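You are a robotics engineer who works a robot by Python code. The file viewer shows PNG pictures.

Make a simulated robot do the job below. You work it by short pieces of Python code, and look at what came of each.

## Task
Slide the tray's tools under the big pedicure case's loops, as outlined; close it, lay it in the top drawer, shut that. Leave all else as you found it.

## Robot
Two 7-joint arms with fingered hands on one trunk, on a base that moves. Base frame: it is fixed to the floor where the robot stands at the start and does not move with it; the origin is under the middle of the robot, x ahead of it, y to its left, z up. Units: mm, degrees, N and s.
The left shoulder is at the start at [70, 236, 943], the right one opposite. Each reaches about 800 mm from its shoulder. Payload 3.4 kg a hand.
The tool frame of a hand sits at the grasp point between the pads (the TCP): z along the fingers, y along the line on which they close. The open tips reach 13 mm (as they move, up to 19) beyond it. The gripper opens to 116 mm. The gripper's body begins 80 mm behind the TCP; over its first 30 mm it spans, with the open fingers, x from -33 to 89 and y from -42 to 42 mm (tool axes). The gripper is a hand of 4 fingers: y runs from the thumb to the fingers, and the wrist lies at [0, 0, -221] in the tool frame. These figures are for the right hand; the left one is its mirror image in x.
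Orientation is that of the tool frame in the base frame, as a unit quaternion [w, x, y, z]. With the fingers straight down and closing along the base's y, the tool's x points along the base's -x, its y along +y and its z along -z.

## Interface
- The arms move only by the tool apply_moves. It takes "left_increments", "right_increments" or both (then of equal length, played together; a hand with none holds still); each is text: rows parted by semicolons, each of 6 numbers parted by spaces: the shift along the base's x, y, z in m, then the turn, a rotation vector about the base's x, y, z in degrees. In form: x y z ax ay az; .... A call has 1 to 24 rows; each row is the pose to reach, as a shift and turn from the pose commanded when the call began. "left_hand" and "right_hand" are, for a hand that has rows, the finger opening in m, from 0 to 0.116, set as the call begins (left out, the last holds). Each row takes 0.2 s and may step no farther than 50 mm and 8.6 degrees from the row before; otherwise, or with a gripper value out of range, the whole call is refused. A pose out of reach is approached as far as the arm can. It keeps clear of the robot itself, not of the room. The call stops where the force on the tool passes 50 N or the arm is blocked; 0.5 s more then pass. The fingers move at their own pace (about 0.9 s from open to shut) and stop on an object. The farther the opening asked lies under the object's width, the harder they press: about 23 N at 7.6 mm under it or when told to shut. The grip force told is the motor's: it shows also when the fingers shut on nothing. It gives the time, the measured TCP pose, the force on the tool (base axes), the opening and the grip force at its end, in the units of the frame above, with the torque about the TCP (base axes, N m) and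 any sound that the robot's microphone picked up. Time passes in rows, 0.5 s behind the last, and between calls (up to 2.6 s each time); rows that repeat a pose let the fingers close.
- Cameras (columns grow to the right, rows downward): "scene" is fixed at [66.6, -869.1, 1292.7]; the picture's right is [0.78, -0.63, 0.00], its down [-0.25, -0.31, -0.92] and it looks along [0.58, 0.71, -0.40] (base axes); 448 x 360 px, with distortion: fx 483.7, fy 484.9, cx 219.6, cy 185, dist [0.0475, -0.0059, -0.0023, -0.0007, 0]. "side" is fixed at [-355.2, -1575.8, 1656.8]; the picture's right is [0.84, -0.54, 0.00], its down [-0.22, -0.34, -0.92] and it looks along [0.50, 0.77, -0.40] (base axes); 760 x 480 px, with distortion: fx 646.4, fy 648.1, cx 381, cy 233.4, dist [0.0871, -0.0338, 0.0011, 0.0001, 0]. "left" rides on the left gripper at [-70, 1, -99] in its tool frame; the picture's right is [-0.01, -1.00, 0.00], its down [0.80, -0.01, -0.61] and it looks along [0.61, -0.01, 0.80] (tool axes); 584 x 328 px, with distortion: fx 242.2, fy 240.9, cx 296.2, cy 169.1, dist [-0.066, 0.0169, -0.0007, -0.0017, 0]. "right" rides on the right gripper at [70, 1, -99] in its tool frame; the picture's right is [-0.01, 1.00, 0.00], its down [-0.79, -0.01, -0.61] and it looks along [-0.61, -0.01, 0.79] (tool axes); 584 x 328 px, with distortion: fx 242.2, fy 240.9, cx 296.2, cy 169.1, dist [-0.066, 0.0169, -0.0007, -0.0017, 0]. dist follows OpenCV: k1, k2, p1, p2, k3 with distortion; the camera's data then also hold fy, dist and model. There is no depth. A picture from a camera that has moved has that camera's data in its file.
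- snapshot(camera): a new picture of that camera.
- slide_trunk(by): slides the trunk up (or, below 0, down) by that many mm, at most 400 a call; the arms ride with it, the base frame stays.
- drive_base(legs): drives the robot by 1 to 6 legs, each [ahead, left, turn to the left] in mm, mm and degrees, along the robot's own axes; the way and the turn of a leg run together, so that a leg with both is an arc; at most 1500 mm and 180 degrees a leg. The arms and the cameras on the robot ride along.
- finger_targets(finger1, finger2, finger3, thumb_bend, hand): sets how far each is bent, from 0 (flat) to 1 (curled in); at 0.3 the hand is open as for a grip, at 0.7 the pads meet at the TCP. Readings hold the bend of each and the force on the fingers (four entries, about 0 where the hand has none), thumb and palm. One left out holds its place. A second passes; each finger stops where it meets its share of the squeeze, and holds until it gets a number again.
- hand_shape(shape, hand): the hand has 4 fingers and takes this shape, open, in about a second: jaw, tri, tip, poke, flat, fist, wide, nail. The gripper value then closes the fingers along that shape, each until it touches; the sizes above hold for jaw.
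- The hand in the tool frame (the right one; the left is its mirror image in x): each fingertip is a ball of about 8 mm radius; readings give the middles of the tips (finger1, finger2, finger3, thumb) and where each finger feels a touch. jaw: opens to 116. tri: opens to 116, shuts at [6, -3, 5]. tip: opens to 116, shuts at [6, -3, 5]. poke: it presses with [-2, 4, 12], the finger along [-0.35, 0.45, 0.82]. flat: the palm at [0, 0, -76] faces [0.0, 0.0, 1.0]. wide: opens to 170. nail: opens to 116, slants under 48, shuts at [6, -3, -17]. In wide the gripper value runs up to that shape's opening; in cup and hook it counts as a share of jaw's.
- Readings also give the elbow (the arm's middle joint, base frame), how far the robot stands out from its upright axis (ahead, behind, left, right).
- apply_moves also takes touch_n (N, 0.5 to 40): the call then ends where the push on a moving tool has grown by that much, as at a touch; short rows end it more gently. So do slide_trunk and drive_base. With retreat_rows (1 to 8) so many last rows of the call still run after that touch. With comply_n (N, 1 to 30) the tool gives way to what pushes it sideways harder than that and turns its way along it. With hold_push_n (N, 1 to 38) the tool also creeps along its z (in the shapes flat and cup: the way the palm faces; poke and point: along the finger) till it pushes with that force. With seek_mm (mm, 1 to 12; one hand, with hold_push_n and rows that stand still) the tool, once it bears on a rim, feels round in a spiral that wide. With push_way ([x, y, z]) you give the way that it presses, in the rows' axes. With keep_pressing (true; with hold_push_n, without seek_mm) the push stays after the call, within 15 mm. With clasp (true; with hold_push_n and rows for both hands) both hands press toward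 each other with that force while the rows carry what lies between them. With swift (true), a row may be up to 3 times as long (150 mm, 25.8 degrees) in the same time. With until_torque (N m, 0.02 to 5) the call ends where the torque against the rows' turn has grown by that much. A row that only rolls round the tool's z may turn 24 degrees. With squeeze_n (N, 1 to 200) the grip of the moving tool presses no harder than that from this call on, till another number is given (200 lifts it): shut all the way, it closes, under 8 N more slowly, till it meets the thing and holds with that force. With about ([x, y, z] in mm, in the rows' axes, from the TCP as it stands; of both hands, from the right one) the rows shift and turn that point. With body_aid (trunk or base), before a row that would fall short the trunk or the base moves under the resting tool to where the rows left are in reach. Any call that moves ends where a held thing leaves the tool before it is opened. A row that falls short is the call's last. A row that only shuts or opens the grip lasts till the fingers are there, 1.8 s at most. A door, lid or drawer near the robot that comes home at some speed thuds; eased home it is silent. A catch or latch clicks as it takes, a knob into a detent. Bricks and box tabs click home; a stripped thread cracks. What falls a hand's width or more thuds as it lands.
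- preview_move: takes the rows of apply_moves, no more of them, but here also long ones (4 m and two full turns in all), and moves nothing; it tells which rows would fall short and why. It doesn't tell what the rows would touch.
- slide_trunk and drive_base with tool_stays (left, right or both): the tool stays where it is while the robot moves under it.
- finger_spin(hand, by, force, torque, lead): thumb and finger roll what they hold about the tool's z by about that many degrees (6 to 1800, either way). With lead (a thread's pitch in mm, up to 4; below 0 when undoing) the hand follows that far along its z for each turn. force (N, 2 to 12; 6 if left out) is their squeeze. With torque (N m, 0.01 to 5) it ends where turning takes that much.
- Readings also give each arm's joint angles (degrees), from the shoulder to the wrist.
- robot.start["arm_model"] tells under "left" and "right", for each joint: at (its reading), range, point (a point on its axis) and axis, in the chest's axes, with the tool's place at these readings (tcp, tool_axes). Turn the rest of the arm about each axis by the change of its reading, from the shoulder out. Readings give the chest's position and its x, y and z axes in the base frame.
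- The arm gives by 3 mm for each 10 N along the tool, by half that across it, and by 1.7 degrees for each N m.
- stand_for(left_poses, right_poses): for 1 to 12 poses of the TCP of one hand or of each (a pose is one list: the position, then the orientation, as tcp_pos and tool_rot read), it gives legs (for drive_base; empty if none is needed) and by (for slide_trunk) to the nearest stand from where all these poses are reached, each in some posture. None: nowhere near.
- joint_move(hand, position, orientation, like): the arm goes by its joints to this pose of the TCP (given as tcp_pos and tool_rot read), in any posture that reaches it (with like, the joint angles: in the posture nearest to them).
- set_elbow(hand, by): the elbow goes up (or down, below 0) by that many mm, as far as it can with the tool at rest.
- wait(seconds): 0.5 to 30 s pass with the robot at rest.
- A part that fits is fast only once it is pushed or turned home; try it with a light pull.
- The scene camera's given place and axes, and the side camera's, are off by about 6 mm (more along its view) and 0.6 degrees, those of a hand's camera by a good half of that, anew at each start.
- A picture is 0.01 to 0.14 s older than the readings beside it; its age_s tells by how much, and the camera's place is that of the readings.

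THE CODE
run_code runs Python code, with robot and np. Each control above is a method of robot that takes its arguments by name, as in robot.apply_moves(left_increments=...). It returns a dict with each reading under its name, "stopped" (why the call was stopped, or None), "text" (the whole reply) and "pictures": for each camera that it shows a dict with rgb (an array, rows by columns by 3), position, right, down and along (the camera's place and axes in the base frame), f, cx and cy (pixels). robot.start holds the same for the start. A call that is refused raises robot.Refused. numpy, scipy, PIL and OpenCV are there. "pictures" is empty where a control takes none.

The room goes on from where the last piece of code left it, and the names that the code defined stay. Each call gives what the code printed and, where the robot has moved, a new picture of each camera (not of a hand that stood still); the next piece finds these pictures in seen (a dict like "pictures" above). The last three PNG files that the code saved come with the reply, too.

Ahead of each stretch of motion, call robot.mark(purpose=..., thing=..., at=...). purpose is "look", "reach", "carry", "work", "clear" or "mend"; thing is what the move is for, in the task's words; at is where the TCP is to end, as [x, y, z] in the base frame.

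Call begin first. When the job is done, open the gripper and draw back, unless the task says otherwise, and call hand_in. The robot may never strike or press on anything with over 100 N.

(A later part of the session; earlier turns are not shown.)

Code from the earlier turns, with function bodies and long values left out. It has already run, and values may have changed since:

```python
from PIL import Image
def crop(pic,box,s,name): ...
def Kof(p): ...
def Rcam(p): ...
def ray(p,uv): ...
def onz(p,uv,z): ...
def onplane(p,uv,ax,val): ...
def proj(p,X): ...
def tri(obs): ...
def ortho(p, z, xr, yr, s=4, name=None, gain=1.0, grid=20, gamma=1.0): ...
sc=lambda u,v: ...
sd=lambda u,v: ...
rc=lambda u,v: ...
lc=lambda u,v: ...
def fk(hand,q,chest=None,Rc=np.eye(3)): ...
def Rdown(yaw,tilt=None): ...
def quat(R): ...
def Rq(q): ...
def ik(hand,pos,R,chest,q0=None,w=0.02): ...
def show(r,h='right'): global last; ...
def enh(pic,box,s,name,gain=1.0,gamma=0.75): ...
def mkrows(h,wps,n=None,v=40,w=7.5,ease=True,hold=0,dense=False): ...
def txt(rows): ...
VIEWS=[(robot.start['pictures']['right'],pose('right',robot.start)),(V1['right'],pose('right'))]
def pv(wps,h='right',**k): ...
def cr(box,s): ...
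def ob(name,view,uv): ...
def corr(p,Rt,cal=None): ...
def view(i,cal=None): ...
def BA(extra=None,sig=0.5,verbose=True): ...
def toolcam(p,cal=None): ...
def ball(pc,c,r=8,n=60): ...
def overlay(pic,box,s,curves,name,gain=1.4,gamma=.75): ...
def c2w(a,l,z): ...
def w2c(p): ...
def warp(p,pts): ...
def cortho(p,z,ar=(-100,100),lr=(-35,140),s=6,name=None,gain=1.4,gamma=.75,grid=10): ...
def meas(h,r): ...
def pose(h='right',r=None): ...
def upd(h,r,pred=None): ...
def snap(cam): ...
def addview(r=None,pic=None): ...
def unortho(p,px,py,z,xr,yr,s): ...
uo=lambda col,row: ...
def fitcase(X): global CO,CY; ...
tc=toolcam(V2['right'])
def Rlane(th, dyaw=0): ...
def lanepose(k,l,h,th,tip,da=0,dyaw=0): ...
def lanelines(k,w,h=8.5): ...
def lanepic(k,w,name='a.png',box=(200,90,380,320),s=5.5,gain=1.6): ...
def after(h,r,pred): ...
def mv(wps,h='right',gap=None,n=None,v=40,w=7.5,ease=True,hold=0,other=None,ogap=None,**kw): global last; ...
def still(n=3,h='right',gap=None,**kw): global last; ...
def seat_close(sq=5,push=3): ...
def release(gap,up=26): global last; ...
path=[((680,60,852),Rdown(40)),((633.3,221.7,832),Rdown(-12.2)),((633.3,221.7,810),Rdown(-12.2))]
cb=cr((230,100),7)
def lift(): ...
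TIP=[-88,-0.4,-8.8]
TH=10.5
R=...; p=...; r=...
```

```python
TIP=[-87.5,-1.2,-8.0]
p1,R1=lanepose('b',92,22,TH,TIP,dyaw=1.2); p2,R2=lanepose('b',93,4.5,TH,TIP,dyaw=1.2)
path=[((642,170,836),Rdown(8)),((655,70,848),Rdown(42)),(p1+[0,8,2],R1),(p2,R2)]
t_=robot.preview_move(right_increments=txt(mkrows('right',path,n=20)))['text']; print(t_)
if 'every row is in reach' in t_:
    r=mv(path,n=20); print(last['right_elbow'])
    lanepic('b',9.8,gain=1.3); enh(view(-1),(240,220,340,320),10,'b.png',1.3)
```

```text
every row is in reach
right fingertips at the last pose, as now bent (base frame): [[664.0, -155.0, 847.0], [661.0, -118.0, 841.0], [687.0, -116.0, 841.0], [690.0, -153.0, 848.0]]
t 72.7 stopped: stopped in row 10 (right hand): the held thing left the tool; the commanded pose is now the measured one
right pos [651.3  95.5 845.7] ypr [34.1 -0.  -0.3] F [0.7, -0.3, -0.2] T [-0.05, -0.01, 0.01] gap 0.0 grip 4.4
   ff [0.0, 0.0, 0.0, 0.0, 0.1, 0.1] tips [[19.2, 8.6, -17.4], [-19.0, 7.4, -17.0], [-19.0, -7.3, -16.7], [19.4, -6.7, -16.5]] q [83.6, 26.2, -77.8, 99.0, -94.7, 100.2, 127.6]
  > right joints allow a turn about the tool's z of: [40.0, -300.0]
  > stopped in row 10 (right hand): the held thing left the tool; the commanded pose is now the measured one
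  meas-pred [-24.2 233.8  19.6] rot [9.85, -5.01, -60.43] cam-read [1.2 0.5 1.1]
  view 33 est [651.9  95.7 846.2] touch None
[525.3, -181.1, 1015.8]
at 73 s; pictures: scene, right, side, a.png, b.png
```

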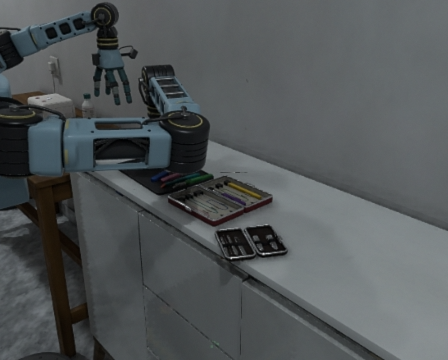

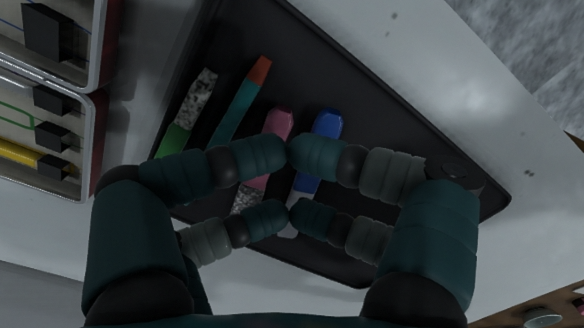

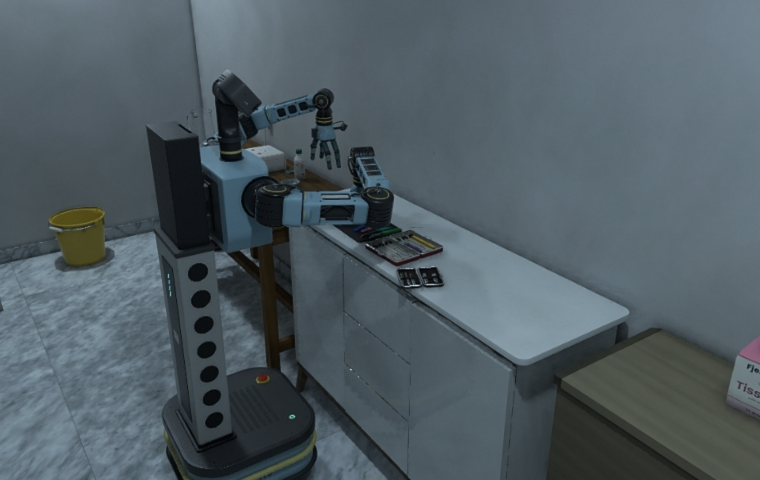

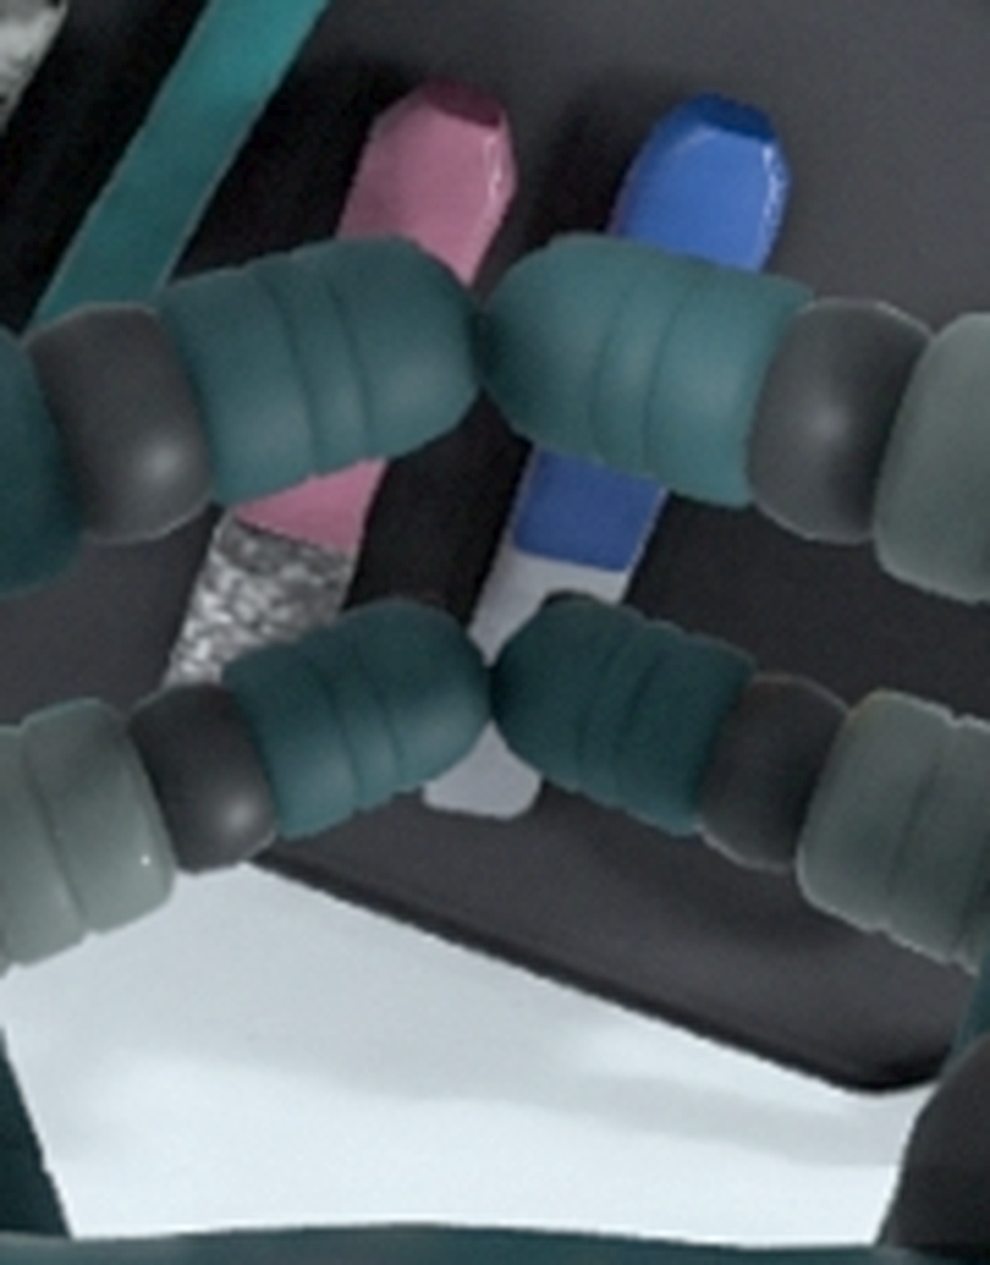

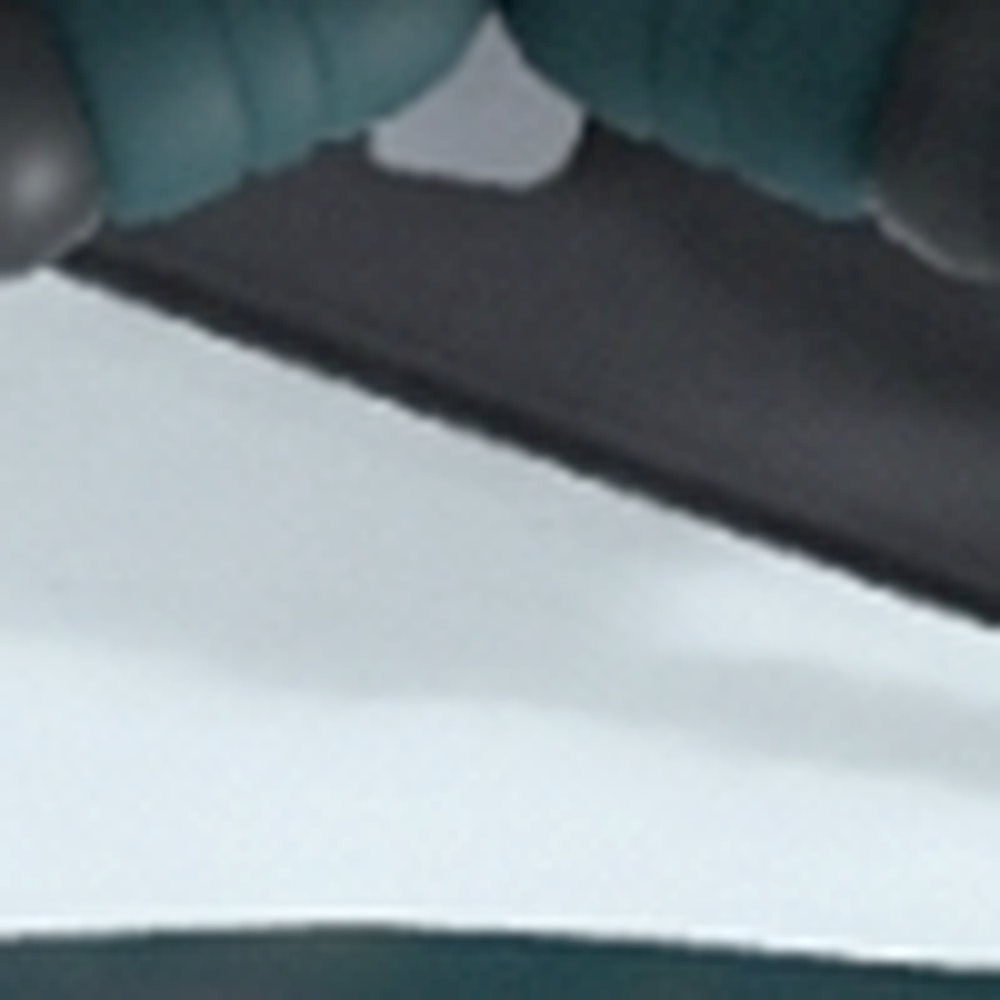

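```python
ortho(view(33),820,(590,790),(10,200),6,'a.png',gain=2.0,gamma=.7,grid=10)
ortho(snap('left'),820,(590,790),(10,290),4,'b.png',gain=2.0,gamma=.7,grid=10)
enh(snap('scene'),(120,130,230,200),10,'c.png',1.8)
```

```text
at 73 s; pictures: a.png, b.png, c.png
```

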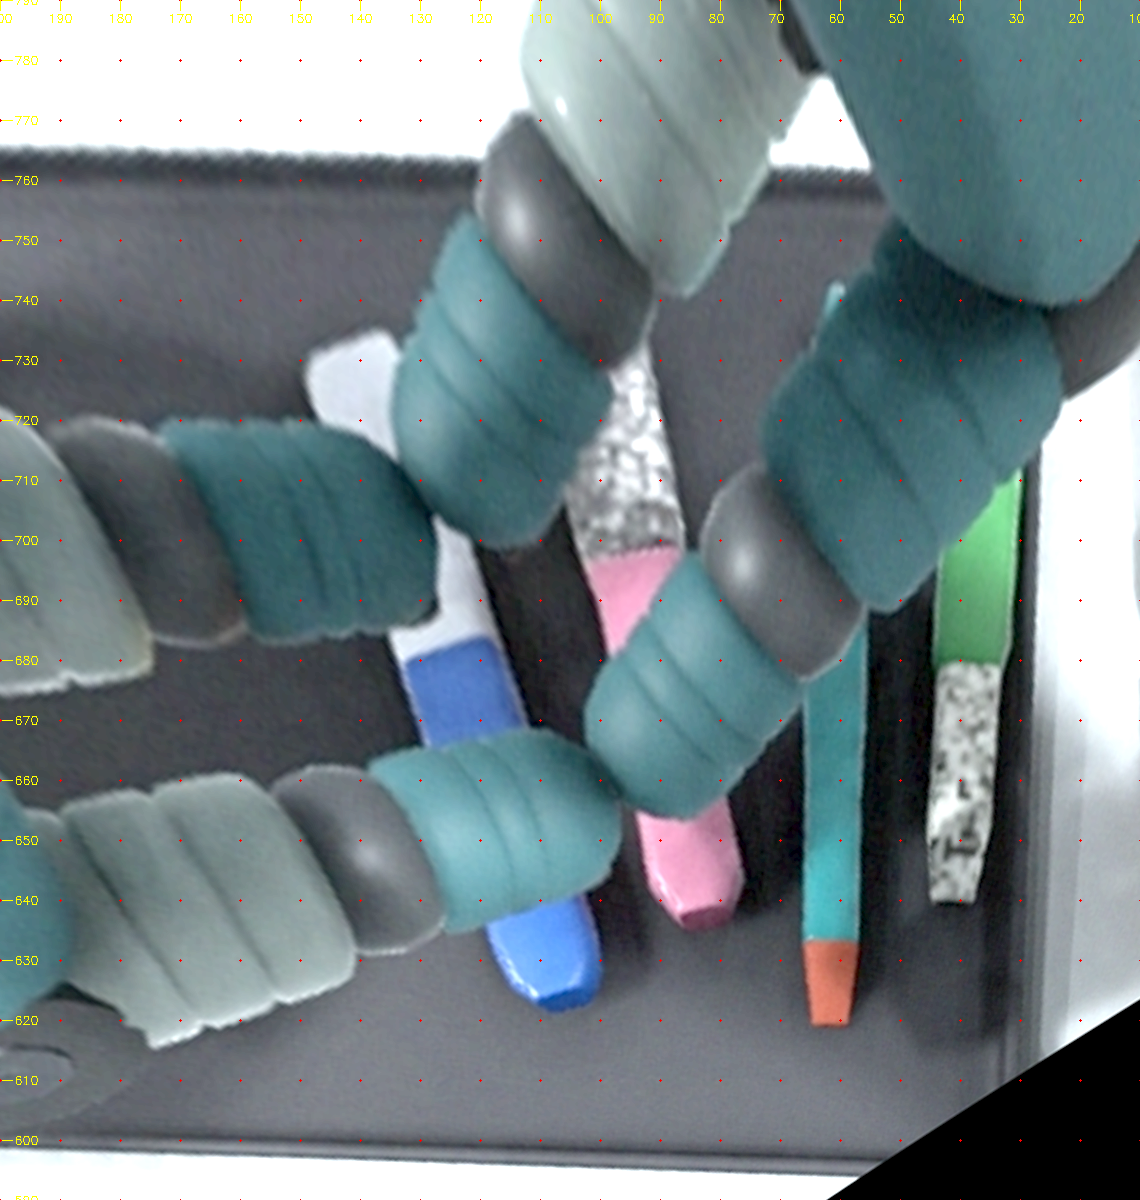

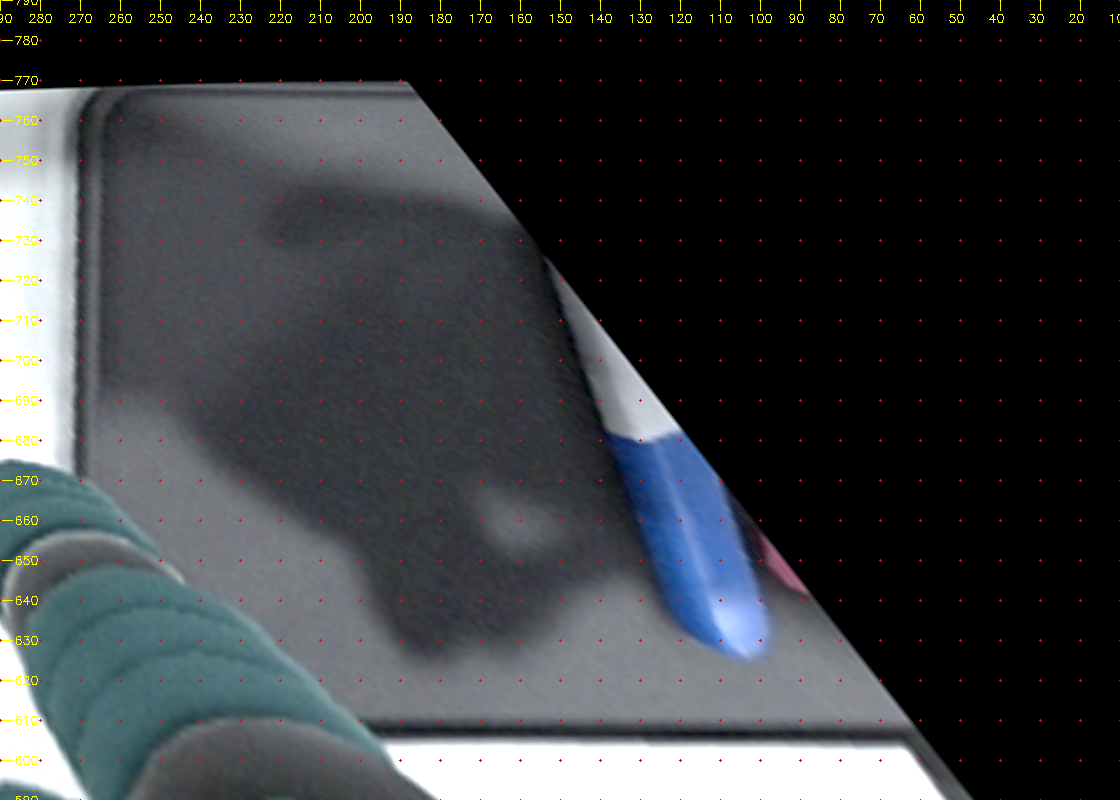

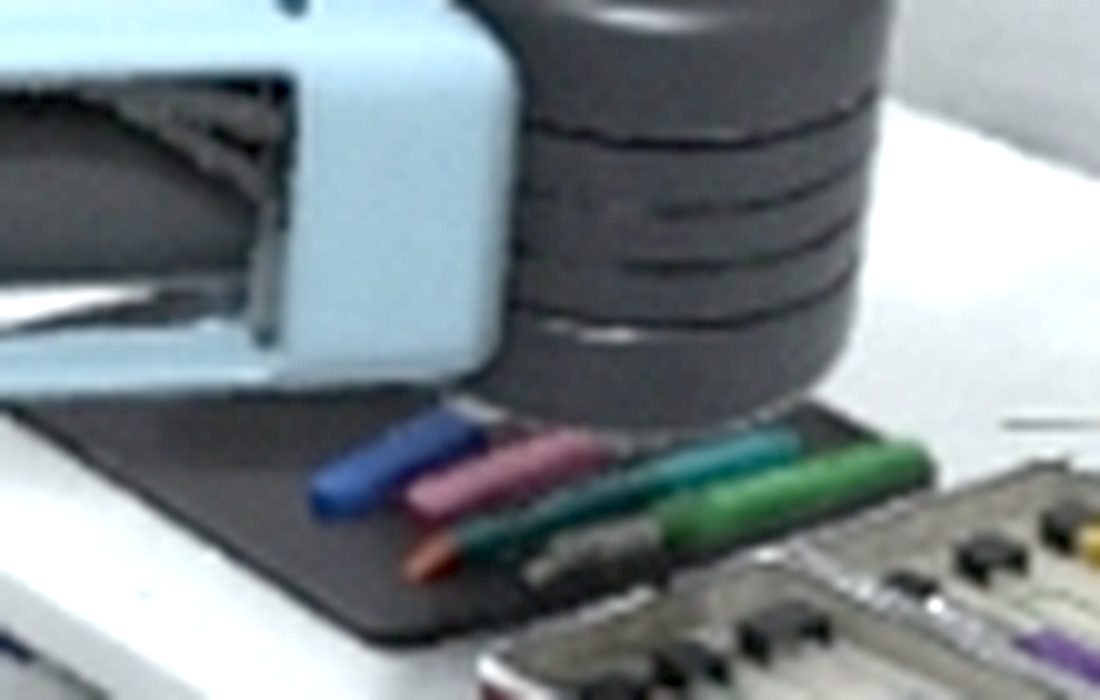

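```python
robot.mark(purpose='mend',thing='the blue tool on the tray',at=[644,141,805])
Rb=Rdown(17.7); c=np.array([652,115.9,0]); ey=Rb@[0,1,0]
def at(c,ey,off,z): q=c+ey*off; return np.array([q[0],q[1],z])
r=mv([(at(c,ey,5.5,826),Rb),(at(c,ey,5.5,813.5),Rb)],n=6,gap=27)
enh(view(-1),(140,60,440,300),5,'a.png',1.8)
```

```text
t 74.5 stopped: None
right pos [649.  123.7 813.8] ypr [17.   0.1 -0.3] F [0.6, 0.5, -0.1] T [-0.02, -0.02, 0.0] gap 27.0 grip 0.1
   ff [0.0, 0.0, 0.1, 0.0, 0.2, 0.0] tips [[18.8, 21.9, -18.0], [-19.2, 21.7, -16.8], [-18.9, -21.0, -16.8], [19.1, -20.8, -17.3]] q [79.3, 21.0, -78.7, 95.7, -99.6, 98.4, 145.9]
  > right joints allow a turn about the tool's z of: [30.0, -310.0]
  meas-pred [-0.8  2.   0.7] rot [-0.34, -0.05, -0.68] cam-read [ 1.  -1.   0.7]
  view 34 est [649.5 123.2 814.2] touch None
at 75 s; pictures: scene, right, side, a.png
```

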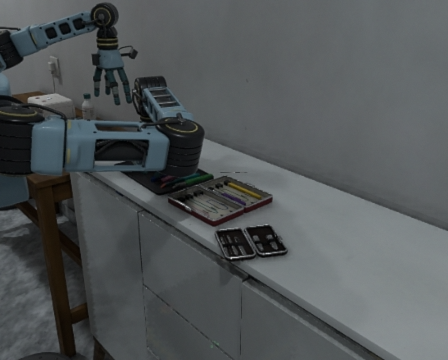

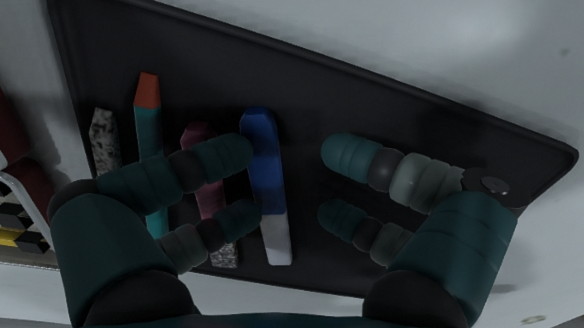

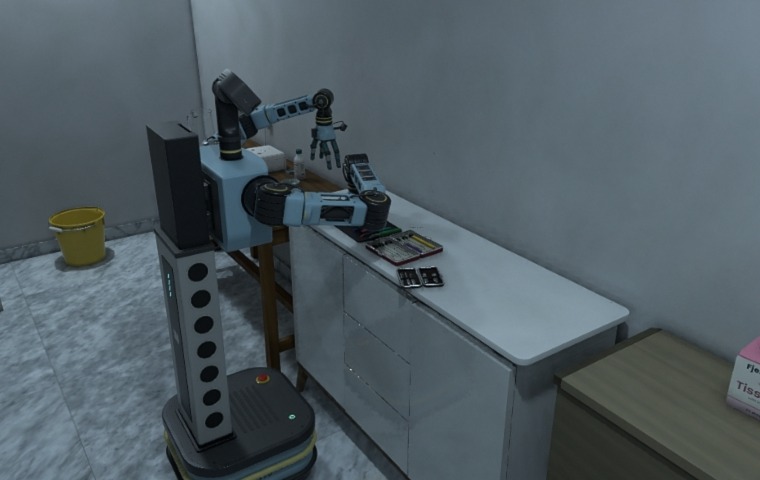

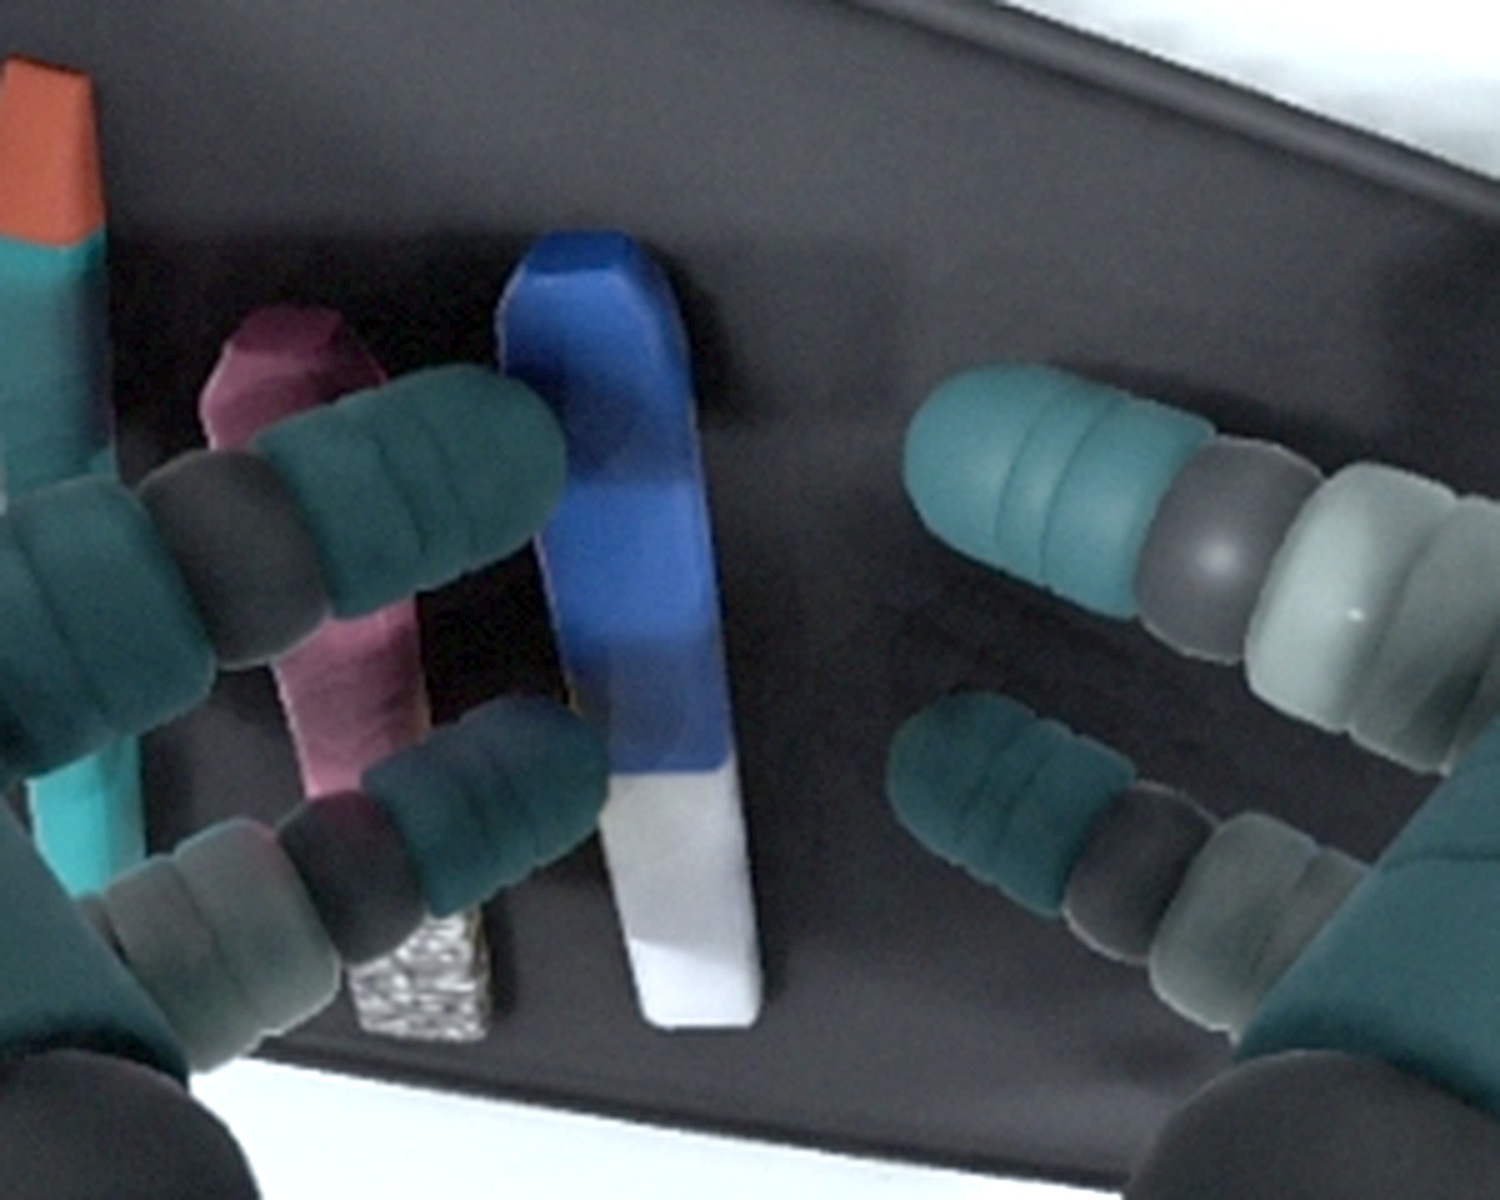

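```python
def tpath(pts,R=None,**kw):
    """pts: (dy along the closing axis, absolute z) rows"""
    global last
    p,R0=pose(); ey=R0@[0,1,0.]; ey[2]=0
    rows=[np.r_[(ey*d+[0,0,z-p[2]])/1000,0,0,0] for d,z in pts]
    r=robot.apply_moves(right_increments=txt(rows),**kw); show(r); after('right',r,(p+rows[-1][:3]*1000,R0)); return r
r=tpath([(-2.5,812.5),(-1.5,811),(2,810),(6,808.5),(10,807),(13,806.3)])
enh(view(-1),(140,60,440,300),5,'a.png',1.8)
```

```text
t 76.1 stopped: None
right pos [646.5 133.1 805.4] ypr [17.  -0.1 -0.4] F [0.6, -0.4, 1.3] T [0.04, 0.0, -0.03] gap 27.5 grip 0.1
   ff [0.4, 0.5, 0.9, 0.0, 0.0, 0.0] tips [[19.5, 21.1, -18.0], [-19.4, 21.5, -18.4], [-18.5, -21.9, -17.3], [19.4, -20.7, -17.8]] q [78.6, 19.3, -79.5, 95.1, -100.6, 97.6, 147.0]
  > right joints allow a turn about the tool's z of: [30.0, -320.0]
  meas-pred [ 1.  -2.4 -1. ] rot [0.02, -0.11, 0.0] cam-read [ 0.3  0.2 -0.1]
  view 35 est [646.7 133.2 805.3] touch [[19.2, 20.1, -9.2], [-18.2, 20.4, -7.9], [-17.6, -19.7, -8.0], None]
at 76 s; pictures: scene, right, side, a.png
```

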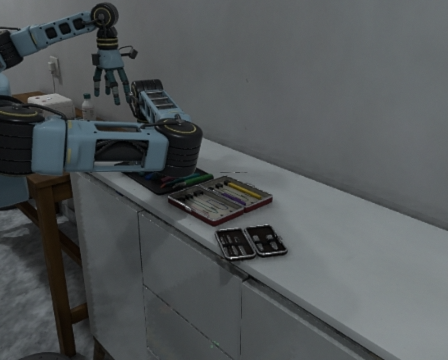

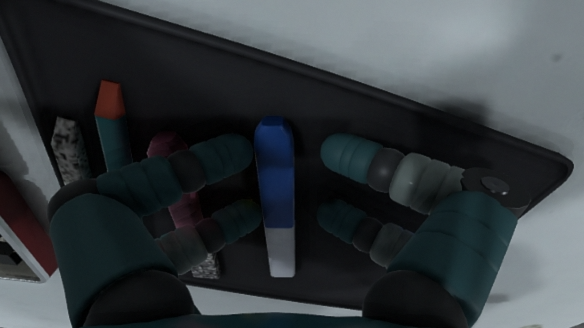

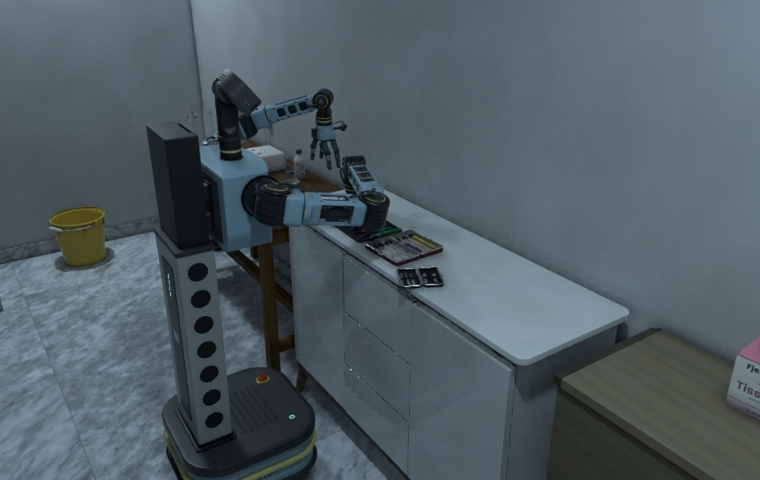

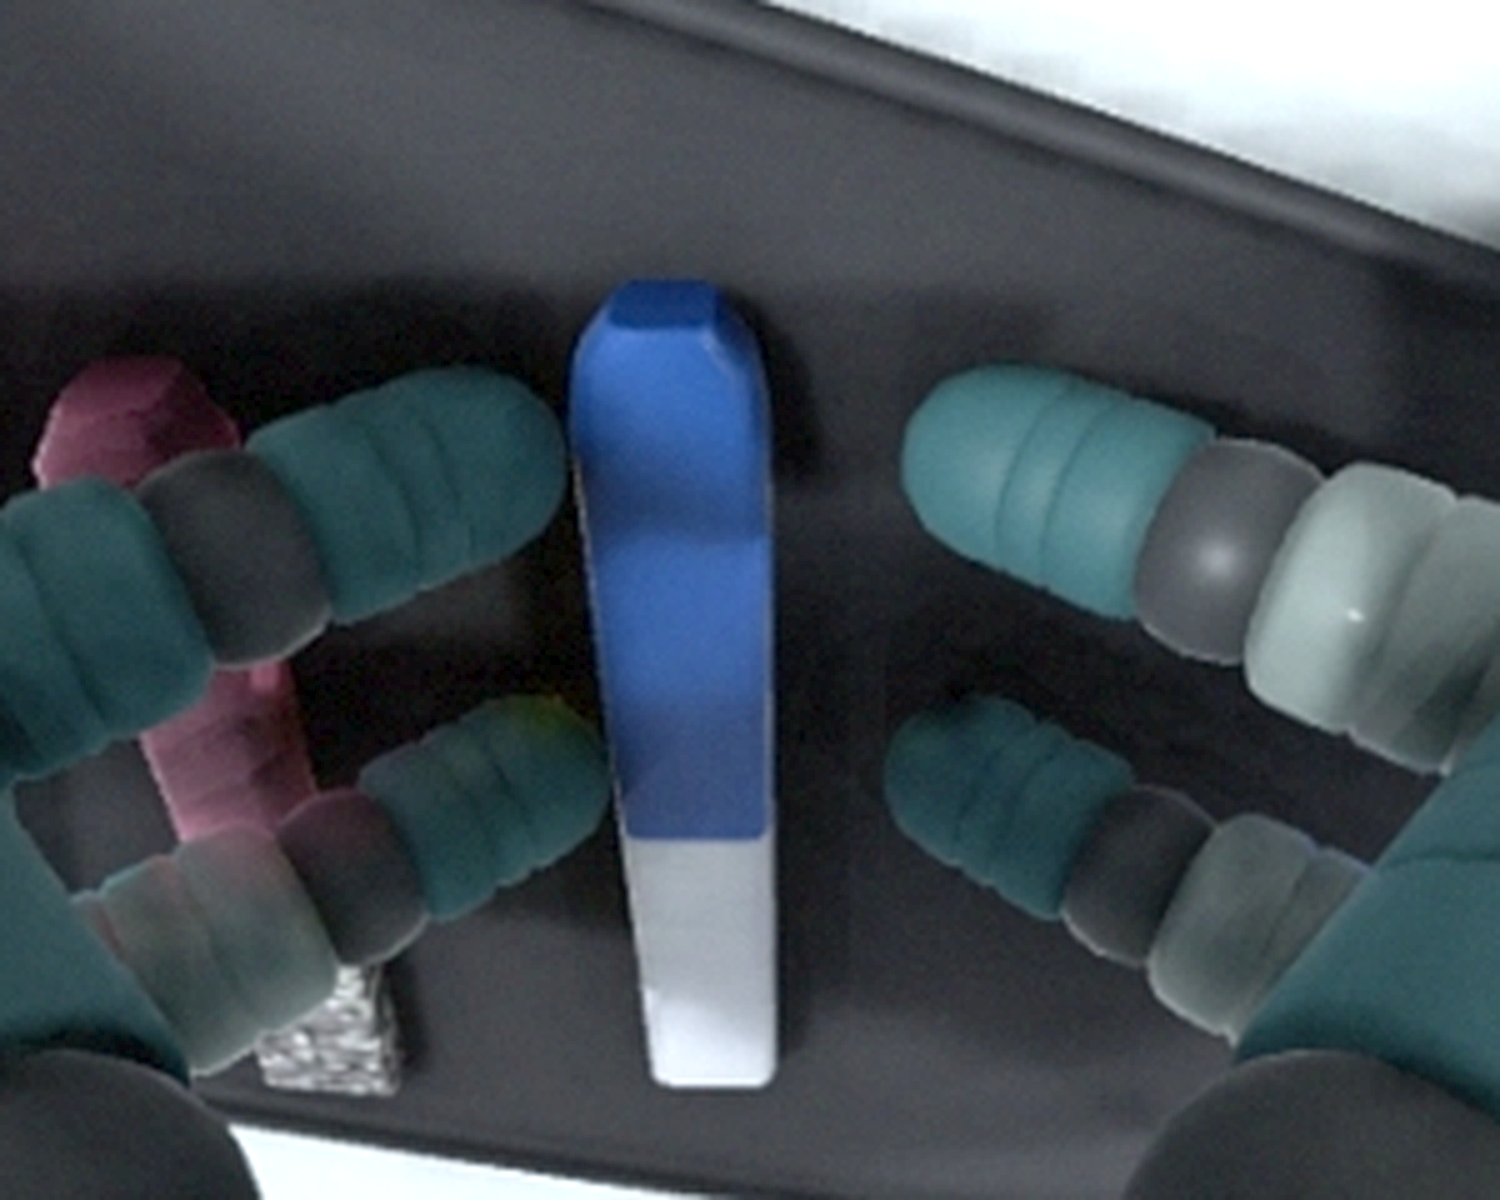

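```python
r=still(3,hold_push_n=10)
r=still(3,gap=0,squeeze_n=200,hold_push_n=10); print(r['right_bend'])
enh(view(-1),(230,100,350,290),7,'b.png',2.0)
```

```text
t 76.9 stopped: None
right pos [645.4 133.3 805.9] ypr [17.  -0.1 -0.2] F [1.7, -1.3, 8.2] T [0.05, 0.05, 0.0] gap 27.4 grip 0.0
   ff [2.5, 2.3, 1.9, 0.1, 2.2, 0.0] tips [[19.5, 21.1, -18.0], [-19.4, 21.5, -18.4], [-18.4, -21.1, -18.3], [18.7, -22.1, -17.5]] q [78.5, 19.2, -79.5, 95.0, -100.6, 97.5, 147.0]
  > right joints allow a turn about the tool's z of: [30.0, -320.0]
  meas-pred [-0.8  0.4  0.2] rot [0.11, 0.02, 0.0] cam-read [ 0.9  0.7 -0.8]
  view 36 est [646.2 133.5 805.4] touch [[18.8, 18.7, -9.3], [-18.3, 18.9, -8.5], [-18.1, -20.8, -9.4], [19.1, -19.9, -7.8]]
  meanF [1.66, -1.29, 6.58]
t 78.2 stopped: None
right pos [645.5 135.1 803.8] ypr [17.  -0.1 -0.2] F [-0.6, -0.9, 7.9] T [0.02, 0.02, 0.0] gap 13.2 grip 23.3
   ff [18.0, 16.0, 17.2, 0.1, 17.6, 0.0] tips [[18.9, 13.0, -19.8], [-19.5, 12.2, -20.1], [-18.6, -12.9, -18.8], [19.1, -11.8, -19.3]] q [78.4, 19.1, -79.6, 95.0, -100.8, 97.4, 147.1]
  > right joints allow a turn about the tool's z of: [30.0, -320.0]
  meas-pred [-0.3  1.7 -1.4] rot [0.05, 0.01, 0.0] cam-read [0.8 0.1 0.4]
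  view 37 est [645.9 135.1 804. ] touch [[18.8, 7.7, -17.9], [-19.1, 8.0, -17.6], [-18.7, -8.2, -17.4], [19.3, -8.0, -18.1]]
  meanF [-0.21, -0.72, 9.13]
[0.73, 0.73, 0.73, 0.48]
at 78 s; pictures: scene, right, side, b.png
```

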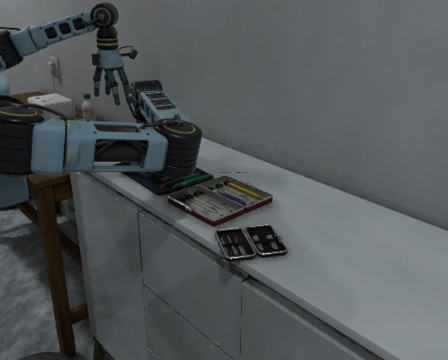

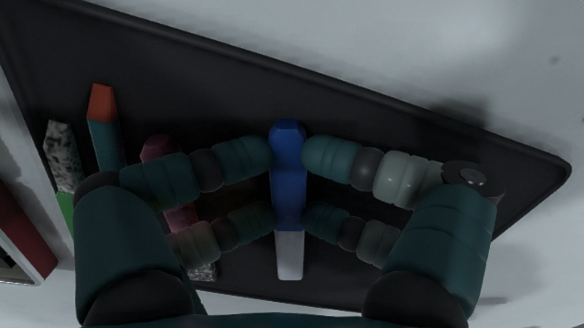

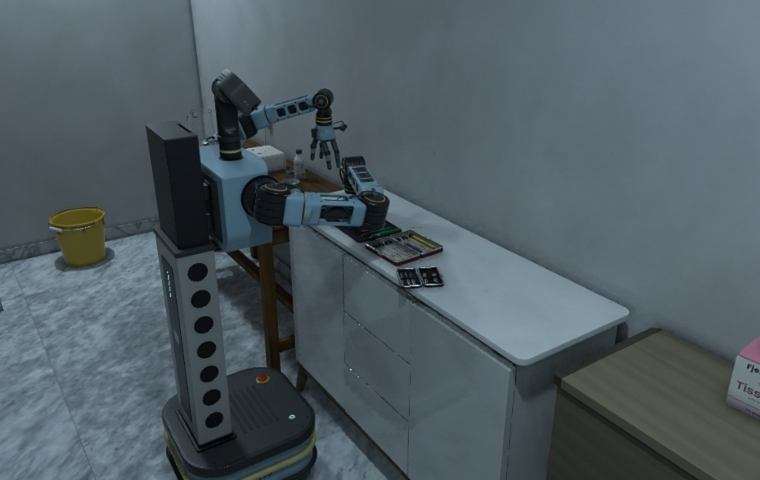

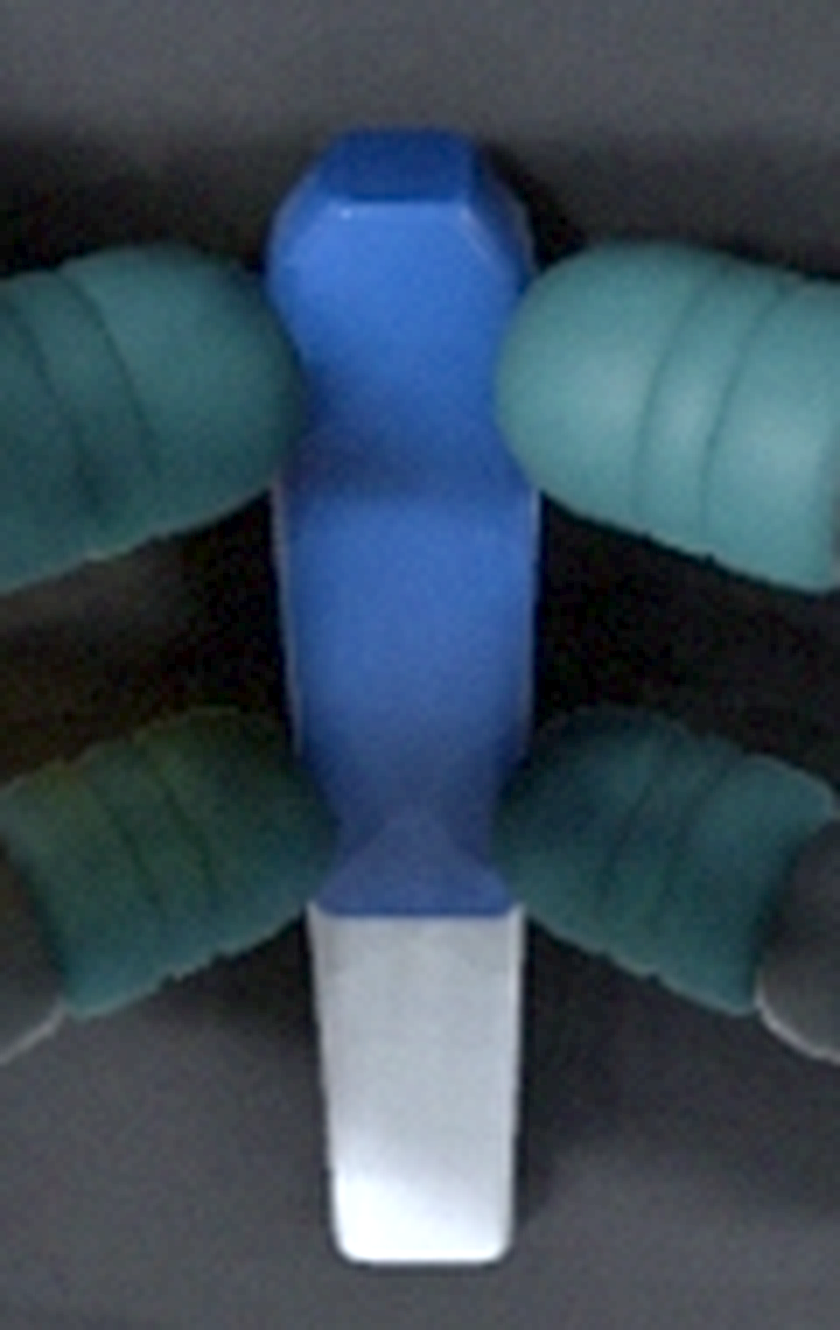

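```python
robot.mark(purpose='carry',thing='the blue tool',at=[675,-140,826])
def wait(s,h='right'):
    r=robot.wait(seconds=s); show(r,h); after(h,r,pose(h)); print('  meanF',r.get(h+'_mean force')); return r
def strip(idx,box=(255,105,325,290),s=6,name='a.png',gain=1.8):
    ims=[]
    for i in idx:
        im=Image.fromarray(VIEWS[i][0]['rgb']).crop(box); im=np.array(im.resize((im.width*s,im.height*s),Image.LANCZOS))/255.
        ims.append((np.clip(im**.75*gain,0,1)*255).astype(np.uint8))
    im=np.hstack(ims).copy()
    for y in range(0,im.shape[0],60): im[y,::6]=(255,0,0)
    Image.fromarray(im).save(name)
p,R=pose()
r=robot.apply_moves(right_increments='0 0 .0015 0 0 0;0 0 .004 0 0 0;0 0 .007 0 0 0;0 0 .010 0 0 0'); show(r); after('right',r,(p+[0,0,10],R))
r=wait(2.5)
strip([-3,-2,-1])
```

```text
t 79.7 stopped: None
right pos [646.2 135.1 811.6] ypr [17.  -0.1 -0.4] F [0.3, -0.8, -0.4] T [0.04, -0.01, 0.0] gap 9.6 grip 16.5
   ff [6.8, 6.8, 6.9, 0.0, 6.7, 0.0] tips [[18.8, 11.2, -19.0], [-18.8, 10.3, -19.2], [-19.2, -10.5, -18.8], [19.6, -11.5, -19.1]] q [79.2, 19.0, -79.1, 95.0, -100.0, 98.3, 147.1]
  > right joints allow a turn about the tool's z of: [30.0, -320.0]
  meas-pred [ 0.7 -0.5 -1.9] rot [-0.11, -0.02, -0.0] cam-read [ 0.7 -1.   1. ]
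  view 38 est [646.6 134.6 812.1] touch [[17.2, 8.0, -11.8], [-19.7, 7.6, -10.9], [-18.4, -8.5, -11.0], [17.0, -8.0, -10.8]]
t 82.2 stopped: None
right pos [646.3 135.1 811.5] ypr [17.  -0.1 -0.4] F [0.0, 0.2, 0.2] T [0.01, 0.01, 0.0] gap 9.4 grip 23.4
   ff [13.4, 13.8, 13.6, 0.0, 13.7, 0.1] tips [[18.8, 11.2, -19.0], [-18.8, 10.3, -19.2], [-19.2, -10.5, -18.8], [19.6, -11.5, -19.1]] q [79.1, 19.0, -79.1, 95.0, -100.0, 98.3, 147.1]
  meas-pred [ 0.1  0.  -0.1] rot [0.0, 0.0, 0.0] cam-read [ 0.7 -1.   1. ]
  view 39 est [646.6 134.6 812. ] touch [[16.8, 8.3, -11.3], [-18.5, 7.1, -11.2], [-18.8, -7.9, -10.6], [17.0, -7.9, -11.3]]
  meanF [-0.03, 0.03, -0.06]
at 82 s; pictures: scene, right, side, a.png
```

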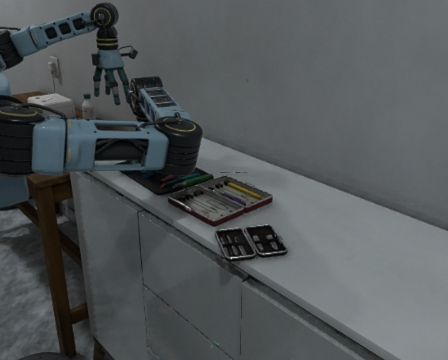

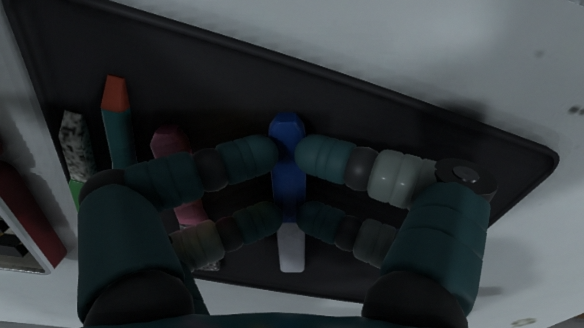

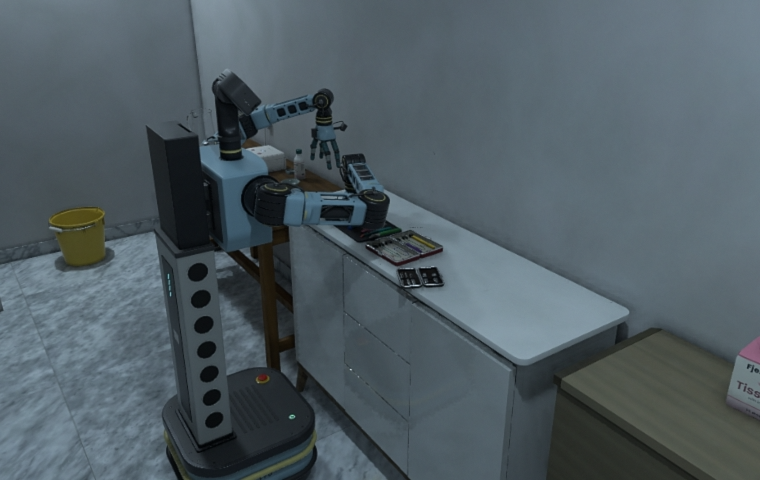

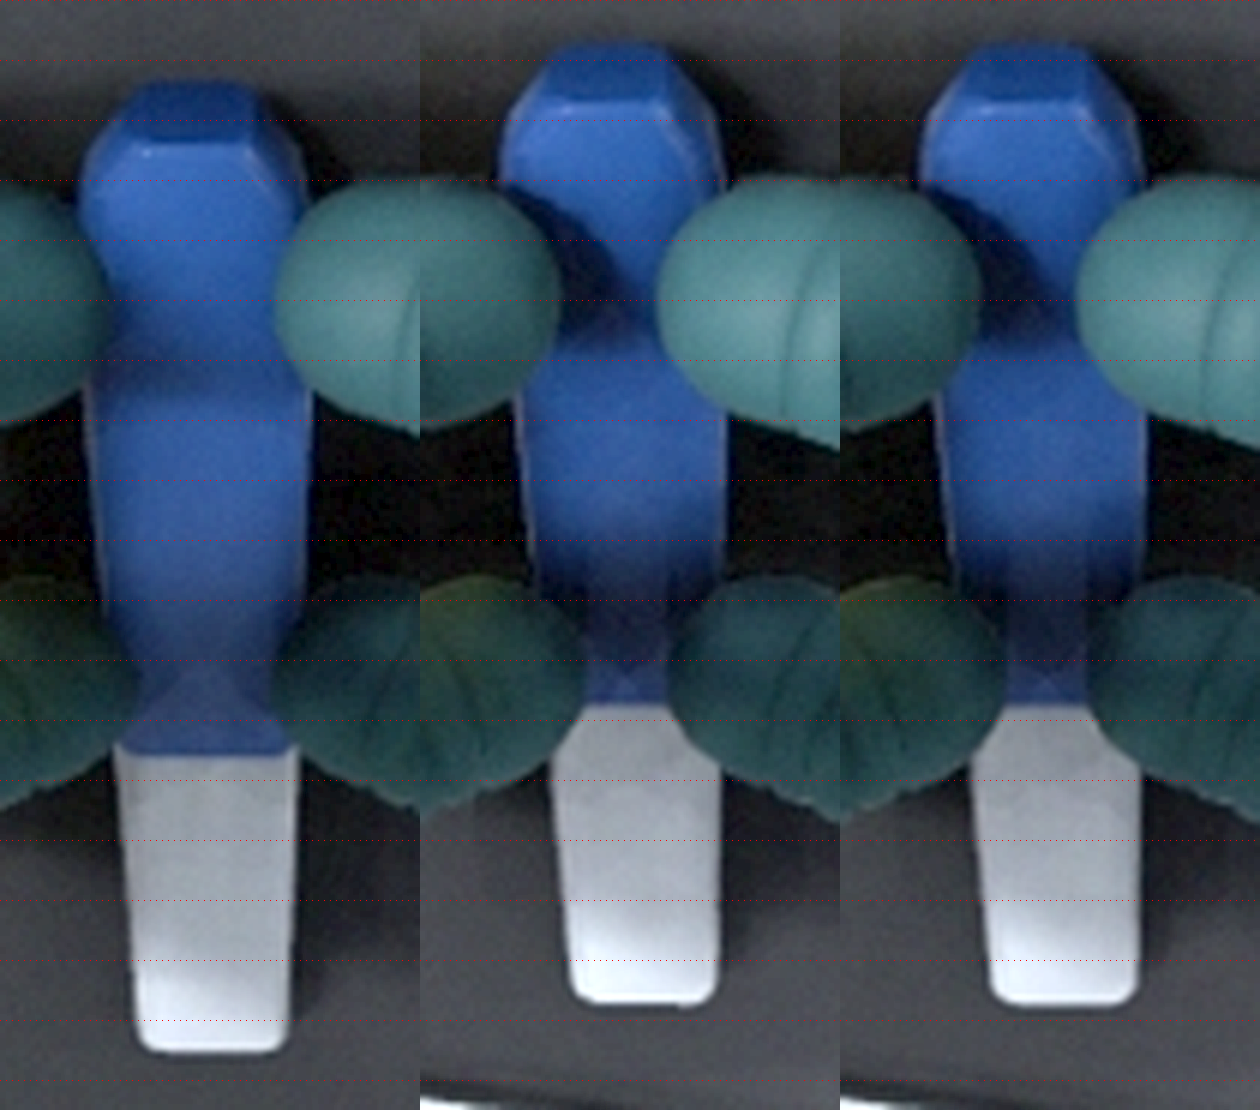

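```python
cs=cr((255,105),6)
print(onplane(tc,cs(1038-840,102),2,-11.3),onplane(tc,cs(1048-840,706),2,-12.8),onplane(tc,cs(1065-840,1003),2,-12.6))
TIP=[-87.5,-0.9,-3.4]; TH=7.5
p,R=pose()
p1,R1=lanepose('b',92,20,TH,TIP,dyaw=1.0); p2,R2=lanepose('b',93,5,TH,TIP,dyaw=1.0)
path=[(p+[0,-3,19],R),((660,20,840),Rdown(55)),(p1+[0,8,1],R1),(p2,R2)]
r=mv(path,n=22)
lanepic('b',9.8,gain=1.3); enh(view(-1),(240,220,340,320),10,'b.png',1.3)
```

```text
[ 29.9   1.1 -11.3] [-28.5  -0.  -12.8] [-79.3   0.3 -12.6]
t 87.7 stopped: None
right pos [ 672.  -138.9  826.7] ypr [94.3  7.4  0.5] F [0.2, 0.1, -1.0] T [0.03, 0.03, -0.02] gap 9.4 grip 23.5
   ff [13.4, 14.1, 13.7, 0.1, 13.7, 0.0] tips [[18.8, 11.2, -19.0], [-18.8, 10.3, -19.2], [-19.2, -10.5, -18.8], [19.6, -11.5, -19.1]] q [80.1, 58.2, -76.9, 103.9, -99.5, 100.8, 39.7]
  > right joints allow a turn about the tool's z of: [130.0, -210.0]
  meas-pred [-2.7 -0.8 -0.4] rot [0.09, 0.52, -0.32] cam-read [ 2.7  0.8 -0.2]
  view 40 est [ 673.3 -138.5  826.6] touch [[17.0, 7.8, -11.5], [-17.3, 8.3, -10.8], [-19.1, -8.7, -10.6], [16.5, -8.0, -10.8]]
at 88 s; pictures: scene, right, side, a.png, b.png
```

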